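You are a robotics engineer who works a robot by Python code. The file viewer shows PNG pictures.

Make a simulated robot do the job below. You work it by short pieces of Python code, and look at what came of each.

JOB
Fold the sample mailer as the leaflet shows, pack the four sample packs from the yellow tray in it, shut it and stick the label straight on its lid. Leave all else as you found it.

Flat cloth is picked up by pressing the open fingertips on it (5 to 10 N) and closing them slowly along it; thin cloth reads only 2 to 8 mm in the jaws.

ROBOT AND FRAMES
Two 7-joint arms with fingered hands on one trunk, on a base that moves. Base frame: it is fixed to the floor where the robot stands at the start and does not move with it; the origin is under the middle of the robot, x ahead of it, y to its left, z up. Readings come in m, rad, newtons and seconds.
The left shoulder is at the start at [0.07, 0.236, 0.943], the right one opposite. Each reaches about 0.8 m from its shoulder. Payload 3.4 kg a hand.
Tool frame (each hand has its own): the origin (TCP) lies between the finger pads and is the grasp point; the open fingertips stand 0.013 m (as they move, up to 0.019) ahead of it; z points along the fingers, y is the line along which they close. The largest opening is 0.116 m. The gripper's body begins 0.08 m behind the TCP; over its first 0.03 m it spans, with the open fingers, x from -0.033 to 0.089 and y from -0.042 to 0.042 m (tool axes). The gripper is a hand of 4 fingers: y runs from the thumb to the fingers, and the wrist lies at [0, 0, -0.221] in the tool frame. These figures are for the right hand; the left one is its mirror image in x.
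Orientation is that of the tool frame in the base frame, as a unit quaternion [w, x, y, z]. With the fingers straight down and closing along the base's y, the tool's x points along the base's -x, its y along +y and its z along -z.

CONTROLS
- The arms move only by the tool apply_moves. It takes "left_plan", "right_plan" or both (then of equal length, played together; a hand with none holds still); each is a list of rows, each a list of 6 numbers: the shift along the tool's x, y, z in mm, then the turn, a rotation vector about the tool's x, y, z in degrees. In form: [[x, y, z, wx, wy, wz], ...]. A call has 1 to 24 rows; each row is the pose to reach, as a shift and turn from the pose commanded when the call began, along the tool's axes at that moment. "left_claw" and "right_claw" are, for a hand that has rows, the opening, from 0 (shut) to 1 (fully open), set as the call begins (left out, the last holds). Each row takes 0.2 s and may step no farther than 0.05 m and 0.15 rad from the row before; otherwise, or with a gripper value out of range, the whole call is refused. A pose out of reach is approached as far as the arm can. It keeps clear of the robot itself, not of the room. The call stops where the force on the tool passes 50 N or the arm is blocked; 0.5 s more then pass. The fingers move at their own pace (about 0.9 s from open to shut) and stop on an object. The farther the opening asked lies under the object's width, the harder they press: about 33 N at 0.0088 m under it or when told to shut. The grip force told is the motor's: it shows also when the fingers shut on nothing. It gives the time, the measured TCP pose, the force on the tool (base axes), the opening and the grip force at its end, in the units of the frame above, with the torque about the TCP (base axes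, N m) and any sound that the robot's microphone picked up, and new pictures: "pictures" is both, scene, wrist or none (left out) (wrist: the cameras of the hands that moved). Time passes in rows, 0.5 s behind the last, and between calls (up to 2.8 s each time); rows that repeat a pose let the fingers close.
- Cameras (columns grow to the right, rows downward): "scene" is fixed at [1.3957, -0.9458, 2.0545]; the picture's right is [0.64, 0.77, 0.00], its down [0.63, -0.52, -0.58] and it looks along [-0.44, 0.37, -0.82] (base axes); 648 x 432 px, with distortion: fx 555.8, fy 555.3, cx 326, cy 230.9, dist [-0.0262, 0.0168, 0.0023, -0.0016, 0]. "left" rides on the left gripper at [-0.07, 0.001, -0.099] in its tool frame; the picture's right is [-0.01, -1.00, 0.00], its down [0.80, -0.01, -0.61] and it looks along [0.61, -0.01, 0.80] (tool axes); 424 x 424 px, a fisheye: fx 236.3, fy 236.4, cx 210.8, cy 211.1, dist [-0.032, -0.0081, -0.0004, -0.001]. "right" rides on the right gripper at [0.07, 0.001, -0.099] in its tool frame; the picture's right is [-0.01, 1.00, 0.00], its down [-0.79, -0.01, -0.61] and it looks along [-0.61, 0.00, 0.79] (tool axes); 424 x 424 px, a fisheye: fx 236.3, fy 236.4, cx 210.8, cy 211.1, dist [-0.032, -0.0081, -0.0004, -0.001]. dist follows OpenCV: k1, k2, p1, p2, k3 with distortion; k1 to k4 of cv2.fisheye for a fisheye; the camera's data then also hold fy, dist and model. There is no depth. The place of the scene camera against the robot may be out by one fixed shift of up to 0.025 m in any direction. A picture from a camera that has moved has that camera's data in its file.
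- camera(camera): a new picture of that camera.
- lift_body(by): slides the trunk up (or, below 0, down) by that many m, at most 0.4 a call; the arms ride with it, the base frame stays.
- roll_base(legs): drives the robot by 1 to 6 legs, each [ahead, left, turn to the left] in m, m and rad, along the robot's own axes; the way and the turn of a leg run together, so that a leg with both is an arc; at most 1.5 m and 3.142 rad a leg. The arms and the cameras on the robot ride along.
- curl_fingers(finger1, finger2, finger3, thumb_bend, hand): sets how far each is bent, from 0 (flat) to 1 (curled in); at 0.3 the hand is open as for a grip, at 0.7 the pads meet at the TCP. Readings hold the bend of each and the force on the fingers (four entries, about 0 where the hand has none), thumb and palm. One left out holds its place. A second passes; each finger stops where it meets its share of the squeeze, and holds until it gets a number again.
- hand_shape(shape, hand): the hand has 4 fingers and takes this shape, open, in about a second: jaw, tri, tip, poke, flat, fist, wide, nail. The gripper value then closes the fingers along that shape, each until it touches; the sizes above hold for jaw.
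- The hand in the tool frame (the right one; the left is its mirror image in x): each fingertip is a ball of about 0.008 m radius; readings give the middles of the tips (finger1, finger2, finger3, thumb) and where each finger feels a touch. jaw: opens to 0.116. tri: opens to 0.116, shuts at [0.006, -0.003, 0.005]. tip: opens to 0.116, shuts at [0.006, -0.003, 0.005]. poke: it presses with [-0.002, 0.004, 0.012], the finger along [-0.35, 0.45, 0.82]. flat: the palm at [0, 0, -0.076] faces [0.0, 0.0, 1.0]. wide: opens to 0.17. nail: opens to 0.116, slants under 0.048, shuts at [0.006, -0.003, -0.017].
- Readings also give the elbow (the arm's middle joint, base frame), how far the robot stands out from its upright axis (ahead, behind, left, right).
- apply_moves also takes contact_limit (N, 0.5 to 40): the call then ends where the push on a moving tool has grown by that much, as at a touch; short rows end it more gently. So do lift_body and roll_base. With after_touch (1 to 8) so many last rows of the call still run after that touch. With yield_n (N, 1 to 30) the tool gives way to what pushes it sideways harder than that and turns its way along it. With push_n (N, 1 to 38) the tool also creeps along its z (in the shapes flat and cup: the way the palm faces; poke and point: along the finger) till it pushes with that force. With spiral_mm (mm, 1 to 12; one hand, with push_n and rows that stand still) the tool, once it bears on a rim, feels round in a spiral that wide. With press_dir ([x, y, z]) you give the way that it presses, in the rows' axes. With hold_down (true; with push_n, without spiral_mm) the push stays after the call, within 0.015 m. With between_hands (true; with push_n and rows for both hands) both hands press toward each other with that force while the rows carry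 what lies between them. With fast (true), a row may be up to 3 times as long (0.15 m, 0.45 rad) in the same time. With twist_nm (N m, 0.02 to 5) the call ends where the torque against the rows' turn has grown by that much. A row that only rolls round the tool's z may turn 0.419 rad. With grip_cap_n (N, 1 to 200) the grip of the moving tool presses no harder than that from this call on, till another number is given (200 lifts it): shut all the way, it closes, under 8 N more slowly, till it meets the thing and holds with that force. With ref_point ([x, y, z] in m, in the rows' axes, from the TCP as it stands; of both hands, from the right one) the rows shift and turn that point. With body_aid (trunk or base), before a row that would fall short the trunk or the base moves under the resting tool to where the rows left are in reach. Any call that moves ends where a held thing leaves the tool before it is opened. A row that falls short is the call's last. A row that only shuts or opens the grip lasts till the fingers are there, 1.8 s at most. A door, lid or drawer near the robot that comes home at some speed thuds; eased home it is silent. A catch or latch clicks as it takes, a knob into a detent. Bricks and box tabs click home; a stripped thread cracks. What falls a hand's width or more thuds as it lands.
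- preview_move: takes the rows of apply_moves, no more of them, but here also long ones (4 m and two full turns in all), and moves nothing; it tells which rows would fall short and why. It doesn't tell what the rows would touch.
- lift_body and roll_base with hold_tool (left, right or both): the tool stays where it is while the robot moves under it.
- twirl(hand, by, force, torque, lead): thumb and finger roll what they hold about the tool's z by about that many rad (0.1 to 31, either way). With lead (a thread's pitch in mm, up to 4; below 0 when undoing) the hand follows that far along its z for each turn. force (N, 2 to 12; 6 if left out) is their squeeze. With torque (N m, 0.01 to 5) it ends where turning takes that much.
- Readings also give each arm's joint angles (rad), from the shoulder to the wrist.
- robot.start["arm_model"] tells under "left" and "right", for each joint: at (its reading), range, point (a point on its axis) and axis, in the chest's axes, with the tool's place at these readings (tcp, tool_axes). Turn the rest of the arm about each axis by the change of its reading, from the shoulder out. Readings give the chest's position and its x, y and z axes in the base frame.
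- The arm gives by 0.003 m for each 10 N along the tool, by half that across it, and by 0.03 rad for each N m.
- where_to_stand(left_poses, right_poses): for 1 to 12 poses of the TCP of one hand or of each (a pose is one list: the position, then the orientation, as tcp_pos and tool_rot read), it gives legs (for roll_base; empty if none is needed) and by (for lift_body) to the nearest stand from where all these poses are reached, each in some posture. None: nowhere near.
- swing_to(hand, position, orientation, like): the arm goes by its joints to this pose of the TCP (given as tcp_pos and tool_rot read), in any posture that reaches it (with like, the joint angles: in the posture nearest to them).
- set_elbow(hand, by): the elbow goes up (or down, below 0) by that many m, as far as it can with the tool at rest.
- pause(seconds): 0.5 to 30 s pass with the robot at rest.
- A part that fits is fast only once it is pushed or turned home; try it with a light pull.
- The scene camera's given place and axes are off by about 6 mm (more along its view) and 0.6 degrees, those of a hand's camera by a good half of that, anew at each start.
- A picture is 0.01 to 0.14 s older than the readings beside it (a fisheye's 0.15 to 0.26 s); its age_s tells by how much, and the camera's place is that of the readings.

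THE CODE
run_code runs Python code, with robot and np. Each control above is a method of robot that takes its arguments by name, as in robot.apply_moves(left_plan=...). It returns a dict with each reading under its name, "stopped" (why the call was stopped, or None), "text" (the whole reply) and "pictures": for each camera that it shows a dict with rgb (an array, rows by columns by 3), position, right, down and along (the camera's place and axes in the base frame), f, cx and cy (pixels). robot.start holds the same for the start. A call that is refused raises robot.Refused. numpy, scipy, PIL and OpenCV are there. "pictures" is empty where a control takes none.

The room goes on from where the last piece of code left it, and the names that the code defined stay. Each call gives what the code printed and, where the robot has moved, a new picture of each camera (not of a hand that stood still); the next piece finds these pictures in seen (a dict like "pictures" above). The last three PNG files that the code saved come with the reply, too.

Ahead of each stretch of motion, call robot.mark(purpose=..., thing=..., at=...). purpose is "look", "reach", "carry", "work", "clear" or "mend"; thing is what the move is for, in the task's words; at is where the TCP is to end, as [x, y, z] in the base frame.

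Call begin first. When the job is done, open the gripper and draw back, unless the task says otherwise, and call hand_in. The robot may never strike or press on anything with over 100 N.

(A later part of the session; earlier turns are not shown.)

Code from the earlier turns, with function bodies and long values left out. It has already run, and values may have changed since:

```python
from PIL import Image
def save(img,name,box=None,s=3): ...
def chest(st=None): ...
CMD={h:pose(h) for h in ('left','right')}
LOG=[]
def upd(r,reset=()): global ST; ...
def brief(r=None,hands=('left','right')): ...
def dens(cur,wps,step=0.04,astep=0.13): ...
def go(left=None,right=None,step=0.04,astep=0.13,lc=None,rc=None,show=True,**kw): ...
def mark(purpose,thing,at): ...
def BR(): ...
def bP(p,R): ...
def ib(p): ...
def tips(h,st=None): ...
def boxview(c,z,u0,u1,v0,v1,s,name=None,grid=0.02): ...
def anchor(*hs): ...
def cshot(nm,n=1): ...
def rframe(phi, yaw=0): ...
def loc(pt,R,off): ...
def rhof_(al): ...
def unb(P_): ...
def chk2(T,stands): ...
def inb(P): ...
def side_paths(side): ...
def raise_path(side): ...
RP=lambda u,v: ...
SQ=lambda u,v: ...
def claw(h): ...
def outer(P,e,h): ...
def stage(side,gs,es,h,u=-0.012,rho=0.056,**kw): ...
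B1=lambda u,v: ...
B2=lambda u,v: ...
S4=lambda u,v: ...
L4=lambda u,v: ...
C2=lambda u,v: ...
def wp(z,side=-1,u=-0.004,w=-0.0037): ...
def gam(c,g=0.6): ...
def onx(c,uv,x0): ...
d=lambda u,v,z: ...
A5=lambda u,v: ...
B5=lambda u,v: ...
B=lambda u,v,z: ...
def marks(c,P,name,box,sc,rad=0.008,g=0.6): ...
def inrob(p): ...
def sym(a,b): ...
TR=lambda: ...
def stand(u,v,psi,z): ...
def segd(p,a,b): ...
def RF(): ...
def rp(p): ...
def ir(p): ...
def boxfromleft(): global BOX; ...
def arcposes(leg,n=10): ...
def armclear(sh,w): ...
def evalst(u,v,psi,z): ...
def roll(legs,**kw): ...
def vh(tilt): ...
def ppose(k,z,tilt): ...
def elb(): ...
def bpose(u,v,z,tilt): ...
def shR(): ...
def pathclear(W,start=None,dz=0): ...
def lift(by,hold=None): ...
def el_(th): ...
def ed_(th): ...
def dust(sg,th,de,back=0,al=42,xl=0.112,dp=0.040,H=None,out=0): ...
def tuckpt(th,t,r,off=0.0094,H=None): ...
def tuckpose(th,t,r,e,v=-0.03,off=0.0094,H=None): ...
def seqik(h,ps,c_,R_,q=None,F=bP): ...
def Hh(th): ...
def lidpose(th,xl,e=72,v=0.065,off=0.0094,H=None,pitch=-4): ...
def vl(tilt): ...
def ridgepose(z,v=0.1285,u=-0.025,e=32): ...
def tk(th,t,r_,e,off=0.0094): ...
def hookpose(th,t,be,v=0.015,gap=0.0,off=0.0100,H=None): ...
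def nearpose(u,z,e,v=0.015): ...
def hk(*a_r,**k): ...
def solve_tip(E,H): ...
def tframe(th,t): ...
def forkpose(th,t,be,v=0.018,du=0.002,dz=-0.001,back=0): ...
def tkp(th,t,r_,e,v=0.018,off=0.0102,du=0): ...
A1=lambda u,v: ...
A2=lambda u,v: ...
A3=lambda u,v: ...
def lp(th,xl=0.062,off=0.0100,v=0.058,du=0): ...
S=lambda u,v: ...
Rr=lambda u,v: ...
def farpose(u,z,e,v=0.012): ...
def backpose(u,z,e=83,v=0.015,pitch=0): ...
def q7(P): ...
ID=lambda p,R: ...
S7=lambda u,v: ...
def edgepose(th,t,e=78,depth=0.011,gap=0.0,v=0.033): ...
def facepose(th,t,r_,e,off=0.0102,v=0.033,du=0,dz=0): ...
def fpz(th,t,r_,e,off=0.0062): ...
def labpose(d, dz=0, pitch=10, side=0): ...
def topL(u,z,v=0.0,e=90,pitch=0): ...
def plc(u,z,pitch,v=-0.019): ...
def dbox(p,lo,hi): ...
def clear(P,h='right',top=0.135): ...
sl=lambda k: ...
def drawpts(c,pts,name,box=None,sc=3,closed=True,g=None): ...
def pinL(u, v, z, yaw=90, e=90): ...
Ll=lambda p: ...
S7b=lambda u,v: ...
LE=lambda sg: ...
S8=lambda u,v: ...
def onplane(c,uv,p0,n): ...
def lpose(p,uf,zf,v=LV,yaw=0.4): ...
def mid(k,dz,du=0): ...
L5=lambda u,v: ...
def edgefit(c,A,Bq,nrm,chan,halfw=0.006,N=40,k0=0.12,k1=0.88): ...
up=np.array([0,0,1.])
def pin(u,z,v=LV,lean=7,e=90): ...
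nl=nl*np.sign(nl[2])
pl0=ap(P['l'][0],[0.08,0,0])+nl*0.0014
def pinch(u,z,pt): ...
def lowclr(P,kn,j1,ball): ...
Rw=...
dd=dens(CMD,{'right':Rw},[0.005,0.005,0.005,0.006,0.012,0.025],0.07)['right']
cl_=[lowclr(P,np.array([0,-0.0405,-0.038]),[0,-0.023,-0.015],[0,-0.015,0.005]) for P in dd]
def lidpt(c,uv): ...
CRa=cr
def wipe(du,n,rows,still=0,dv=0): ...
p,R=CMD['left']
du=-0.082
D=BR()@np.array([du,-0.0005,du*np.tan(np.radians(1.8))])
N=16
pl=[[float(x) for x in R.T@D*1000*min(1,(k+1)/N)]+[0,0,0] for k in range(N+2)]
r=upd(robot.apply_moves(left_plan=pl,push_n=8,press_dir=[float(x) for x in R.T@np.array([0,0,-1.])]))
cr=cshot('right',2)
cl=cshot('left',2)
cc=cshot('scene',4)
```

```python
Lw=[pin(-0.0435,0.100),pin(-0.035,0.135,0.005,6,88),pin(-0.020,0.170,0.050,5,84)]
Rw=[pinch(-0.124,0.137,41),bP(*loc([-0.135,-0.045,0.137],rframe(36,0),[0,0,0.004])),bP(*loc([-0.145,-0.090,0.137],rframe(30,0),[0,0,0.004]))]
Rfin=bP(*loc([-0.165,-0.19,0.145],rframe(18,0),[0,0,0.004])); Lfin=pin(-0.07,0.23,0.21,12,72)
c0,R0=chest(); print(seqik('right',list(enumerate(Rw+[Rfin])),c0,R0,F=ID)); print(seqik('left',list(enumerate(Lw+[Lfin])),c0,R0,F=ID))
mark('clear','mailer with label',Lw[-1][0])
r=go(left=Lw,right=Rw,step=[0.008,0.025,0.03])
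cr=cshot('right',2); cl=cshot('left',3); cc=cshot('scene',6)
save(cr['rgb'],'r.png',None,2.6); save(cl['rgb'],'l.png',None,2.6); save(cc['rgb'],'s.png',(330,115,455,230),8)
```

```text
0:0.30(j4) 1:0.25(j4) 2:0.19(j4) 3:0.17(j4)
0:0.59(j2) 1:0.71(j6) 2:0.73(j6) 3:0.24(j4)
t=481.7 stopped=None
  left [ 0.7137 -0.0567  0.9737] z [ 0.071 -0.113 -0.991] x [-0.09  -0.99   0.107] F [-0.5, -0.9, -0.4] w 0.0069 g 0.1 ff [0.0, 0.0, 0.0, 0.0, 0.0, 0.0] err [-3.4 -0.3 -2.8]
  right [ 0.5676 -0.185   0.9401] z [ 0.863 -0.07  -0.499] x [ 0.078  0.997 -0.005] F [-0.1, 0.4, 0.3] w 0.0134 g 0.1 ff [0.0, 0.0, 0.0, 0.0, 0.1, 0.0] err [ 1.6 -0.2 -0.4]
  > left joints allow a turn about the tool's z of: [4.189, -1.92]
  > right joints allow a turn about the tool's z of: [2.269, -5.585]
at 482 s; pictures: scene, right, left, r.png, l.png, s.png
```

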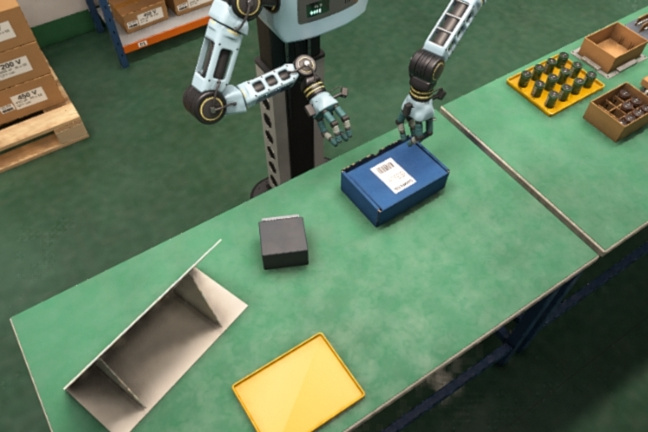

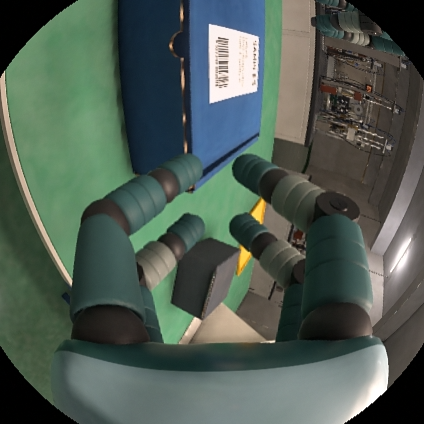

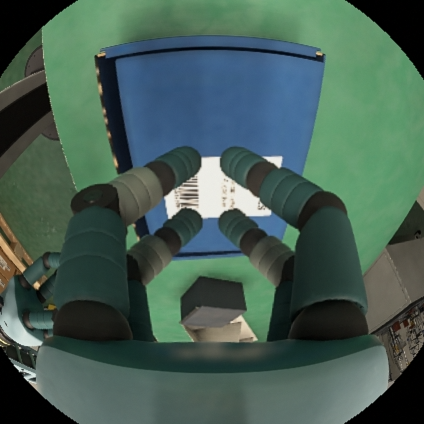

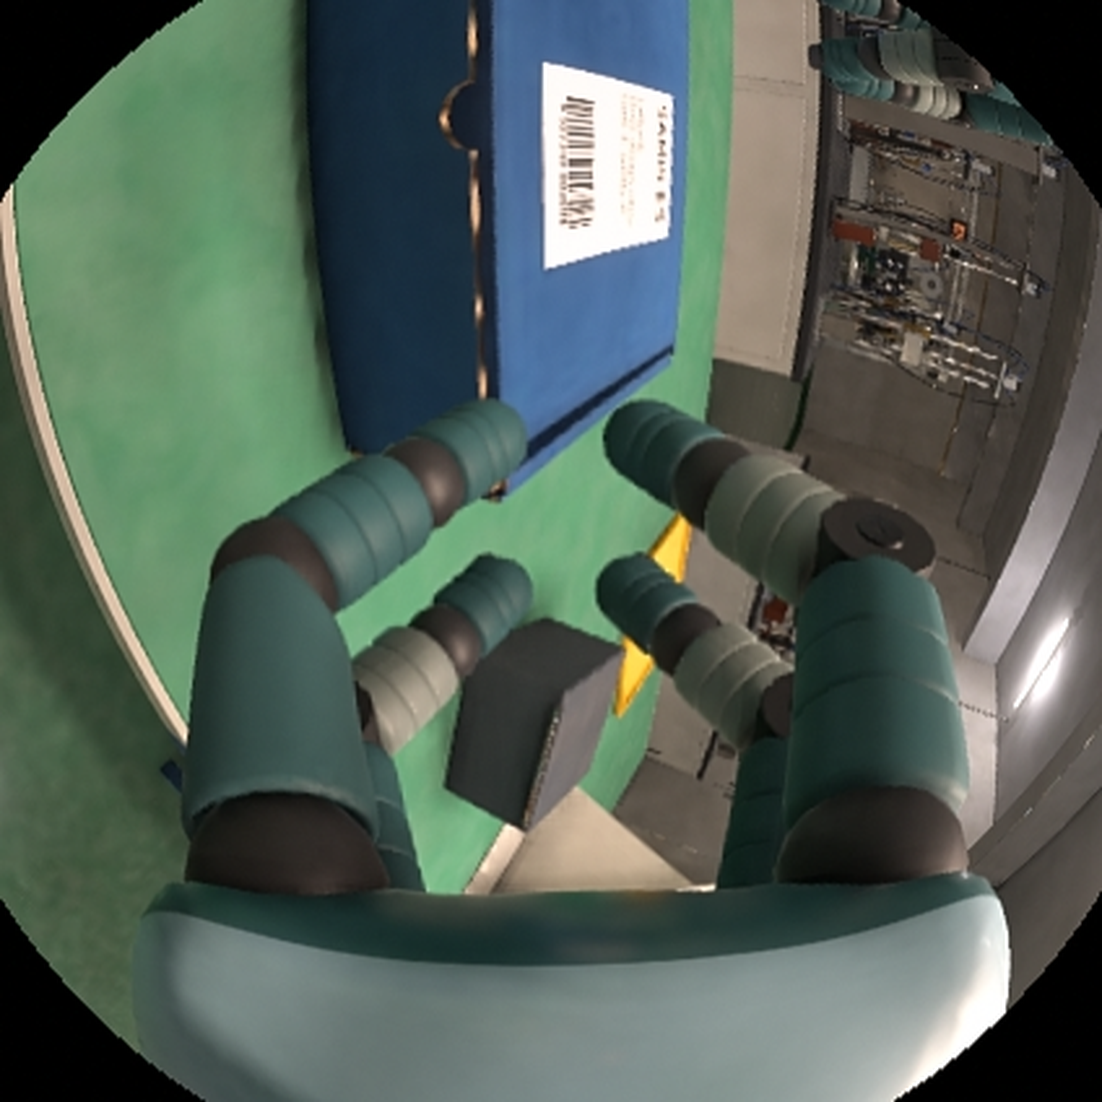

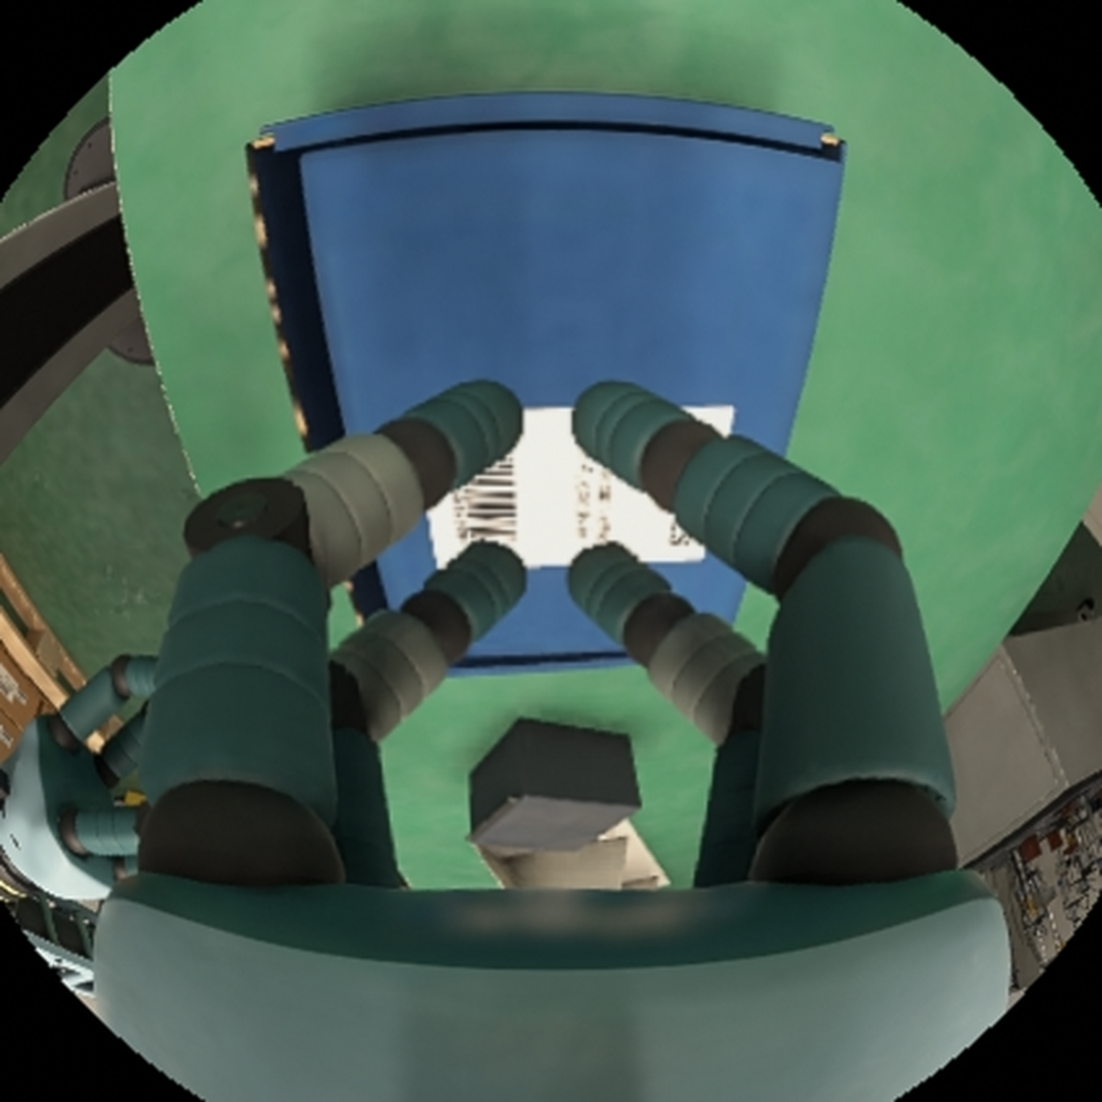

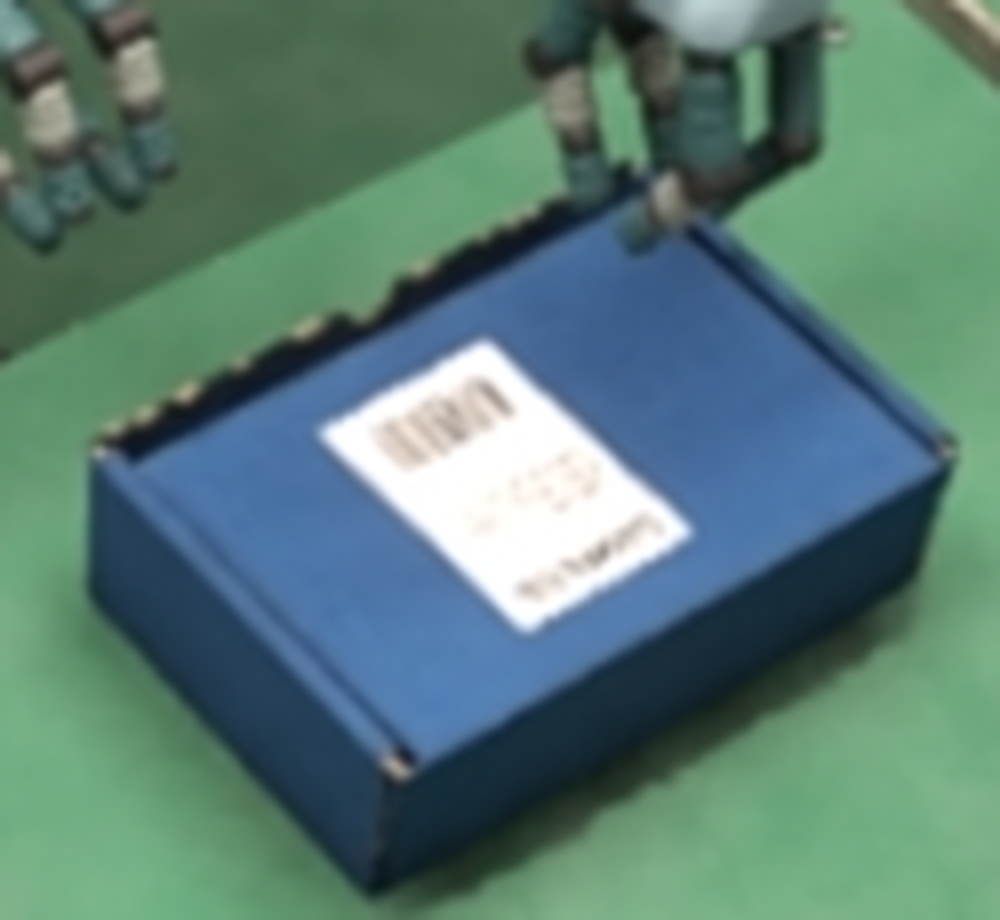

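```python
q=[lidpt(cr,Rr(*x)) for x in[(543,62),(546,269),(673,96),(668,237)]]; print('NL,NR,FL,FR',q)
zl=lambda u:0.0814-(0.0891-u)*np.tan(np.radians(1.8))
C=lambda u,v:B(u,v,zl(u))
for nm,c in(('scene',cc),('right',cr)):
    print(nm,'label R',edgefit(c,C(-0.051,-0.058),C(0.065,-0.058),up,[1,0,0]),'L',edgefit(c,C(-0.051,0.02),C(0.065,0.02),up,[1,0,0]),'near',edgefit(c,C(-0.051,-0.058),C(-0.051,0.02),up,[1,0,0]),'crease',edgefit(c,C(-0.075,-0.09),C(-0.075,0.02),up,[0,0,1],halfw=0.004))
st0=robot.start['pictures']['scene']['rgb']
Image.fromarray(np.concatenate([st0,cc['rgb']],0)).resize((1134,1512),Image.LANCZOS).save('cmp.png')
boxview(cc,0.079,-0.12,0.12,-0.16,0.16,3200,'top.png',grid=0);
```

```text
NL,NR,FL,FR [array([-0.0481,  0.0164]), array([-0.047, -0.061]), array([0.0703, 0.0173]), array([ 0.0694, -0.0605])]
scene label R (np.float64(-0.6), np.float64(0.76), 0.24) L (np.float64(-0.7), np.float64(0.52), 0.36) near (np.float64(-1.4), np.float64(0.95), 0.45) crease (np.float64(-0.5), np.float64(-0.09), 0.22)
right label R (np.float64(-2.7), np.float64(0.2), 0.24) L (np.float64(-3.0), np.float64(0.43), 0.17) near (np.float64(-2.7), np.float64(0.72), 0.27) crease (np.float64(1.2), np.float64(-0.26), 0.33)
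at 482 s; pictures: cmp.png, top.png
```

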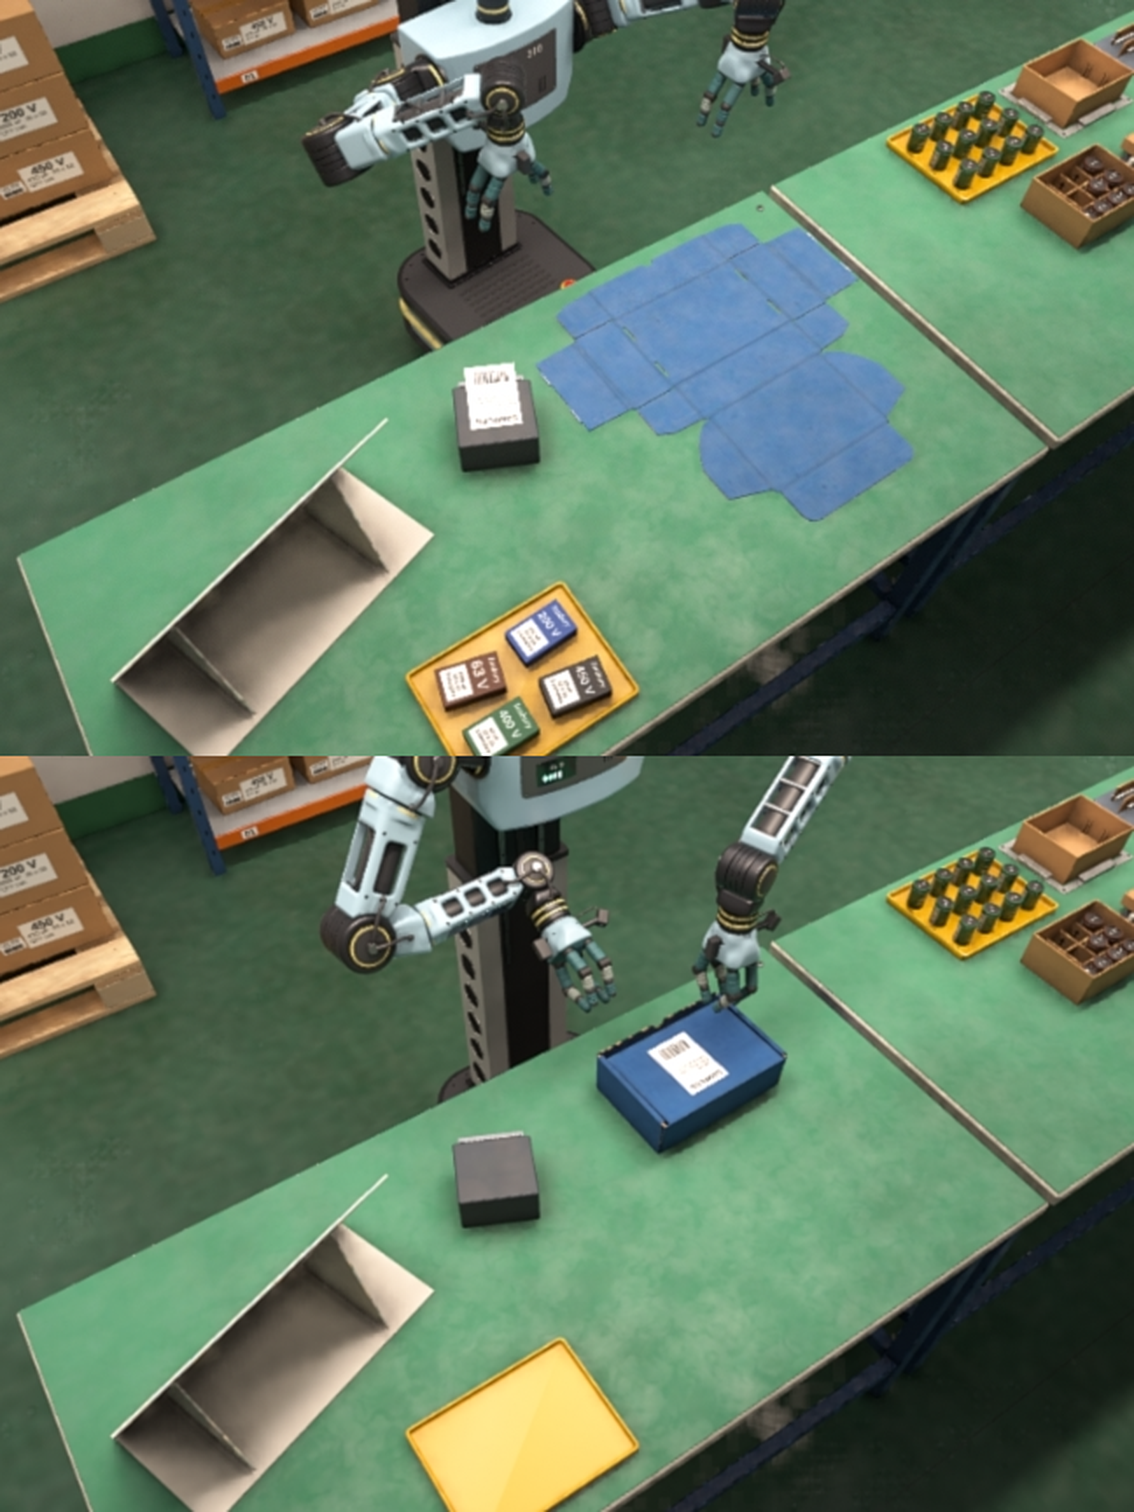

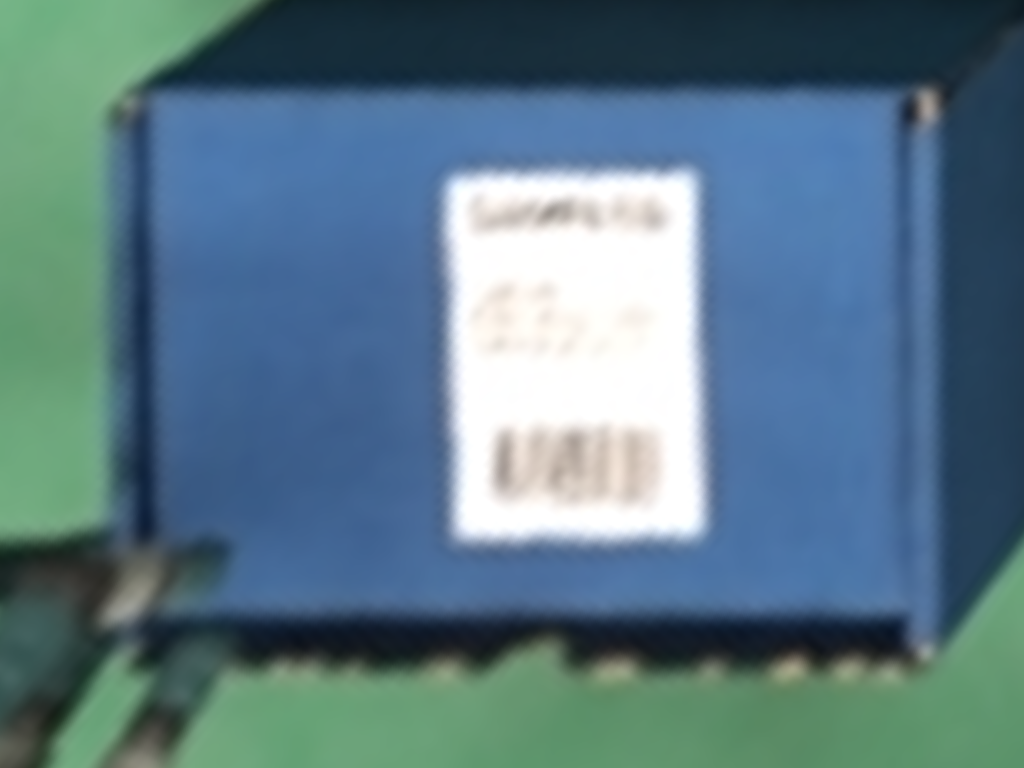

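```python
Lfin=pin(-0.07,0.21,0.20,10,74); Rfin=bP(*loc([-0.168,-0.19,0.140],rframe(16,0),[0,0,0.004]))
c0,R0=chest(); print(seqik('right',[(0,Rfin)],c0,R0,F=ID),seqik('left',[(0,Lfin)],c0,R0,F=ID))
mark('clear','mailer with label',Lfin[0])
r=go(left=[Lfin],right=[Rfin],step=0.03,lc=0.75,rc=1.0)
cc=cshot('scene',6); cl=cshot('left',2)
save(cc['rgb'],'s.png',(330,115,455,230),8); save(cl['rgb'],'l.png',None,2.6)
```

```text
0:0.22(j4) 0:0.27(j4)
t=483.5 stopped=None
  left [0.6775 0.0973 1.0122] z [ 0.144 -0.284 -0.948] x [-0.126 -0.955  0.267] F [0.1, -0.1, -0.5] w 0.1261 g 0.0 ff [0.1, 0.0, 0.0, 0.0, 0.1, 0.0] err [-1.7 -0.7 -5.2]
  right [ 0.5359 -0.2824  0.9412] z [ 0.958 -0.078 -0.275] x [ 0.08   0.997 -0.005] F [-0.7, -0.2, 0.0] w 0.1156 g 0.0 ff [0.1, 0.0, 0.0, 0.0, 0.0, 0.0] err [ 1.4  0.1 -1.4]
  > left joints allow a turn about the tool's z of: [4.014, -1.92]
  > right joints allow a turn about the tool's z of: [1.047, -5.061]
at 483 s; pictures: scene, right, left, s.png, l.png
```

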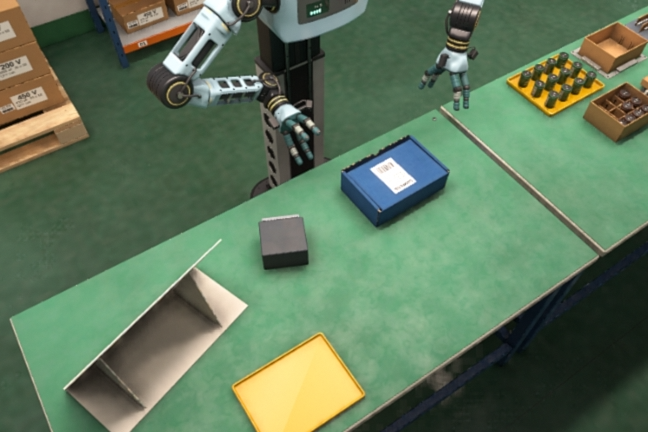

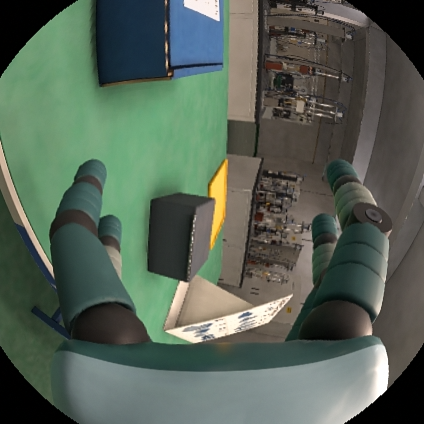

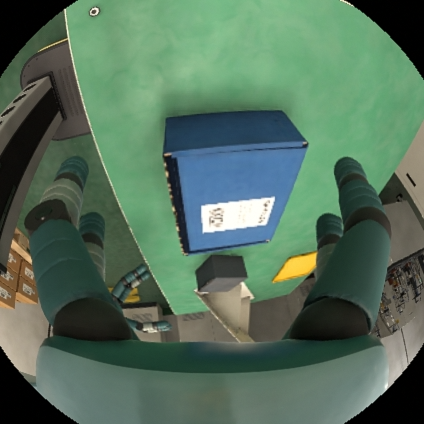

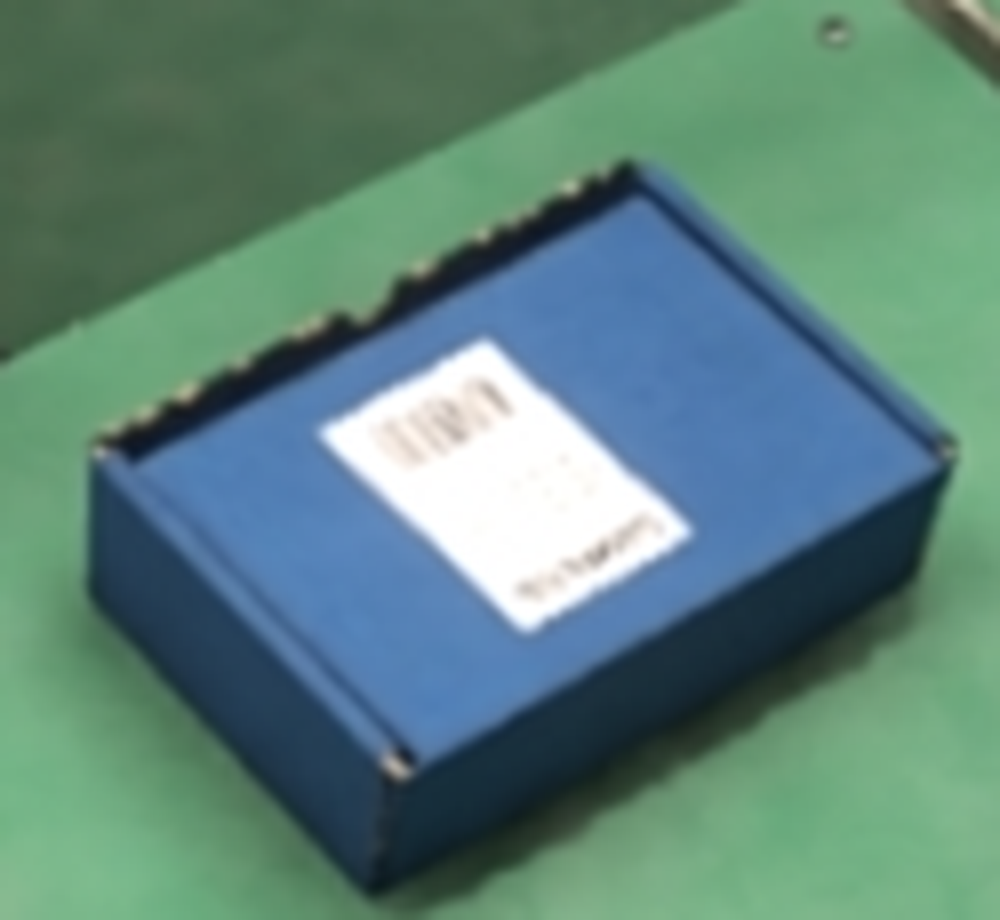

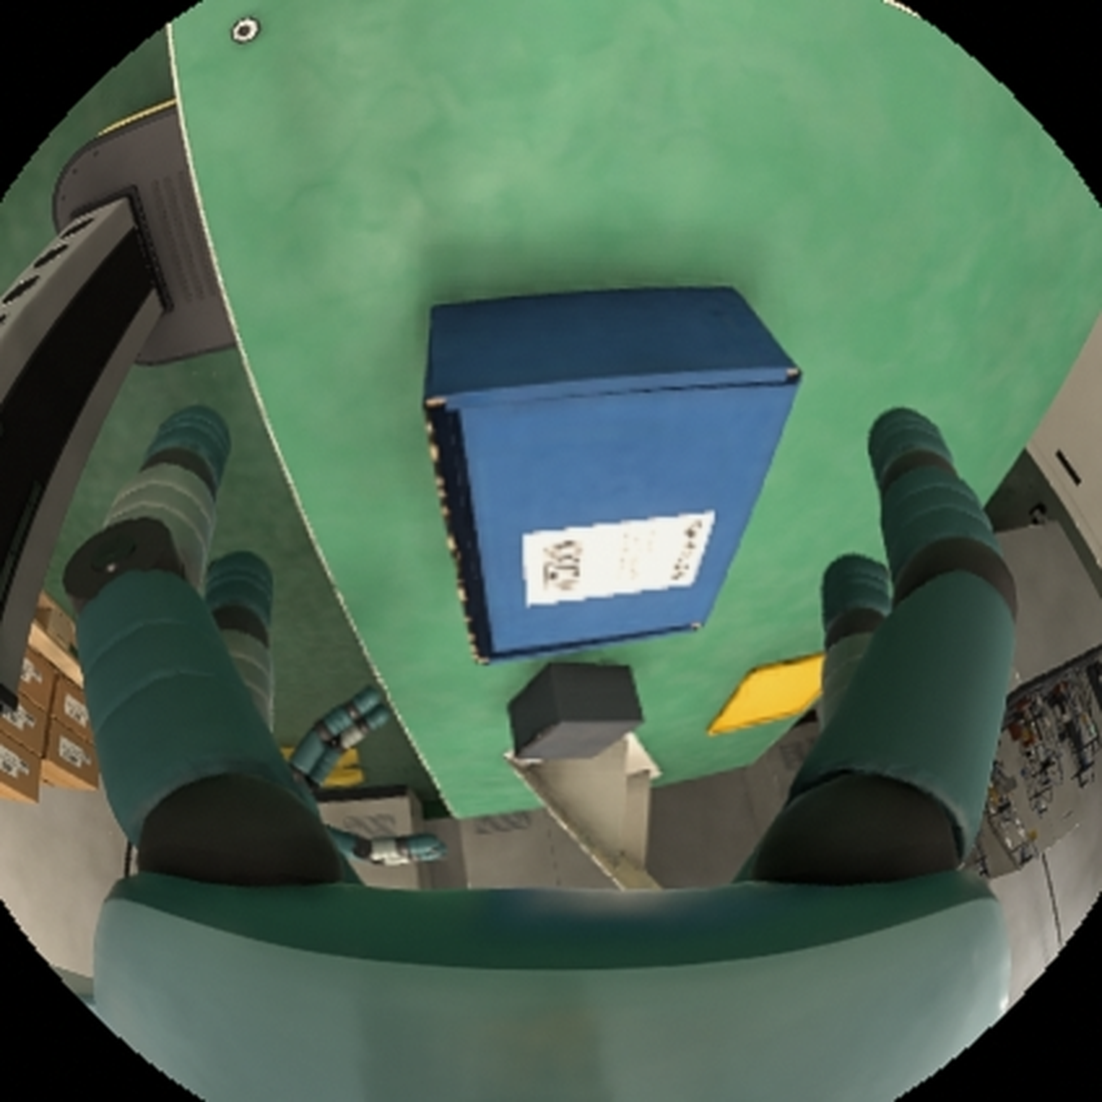

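Request:
hand_in()

```text
Handed in.
```

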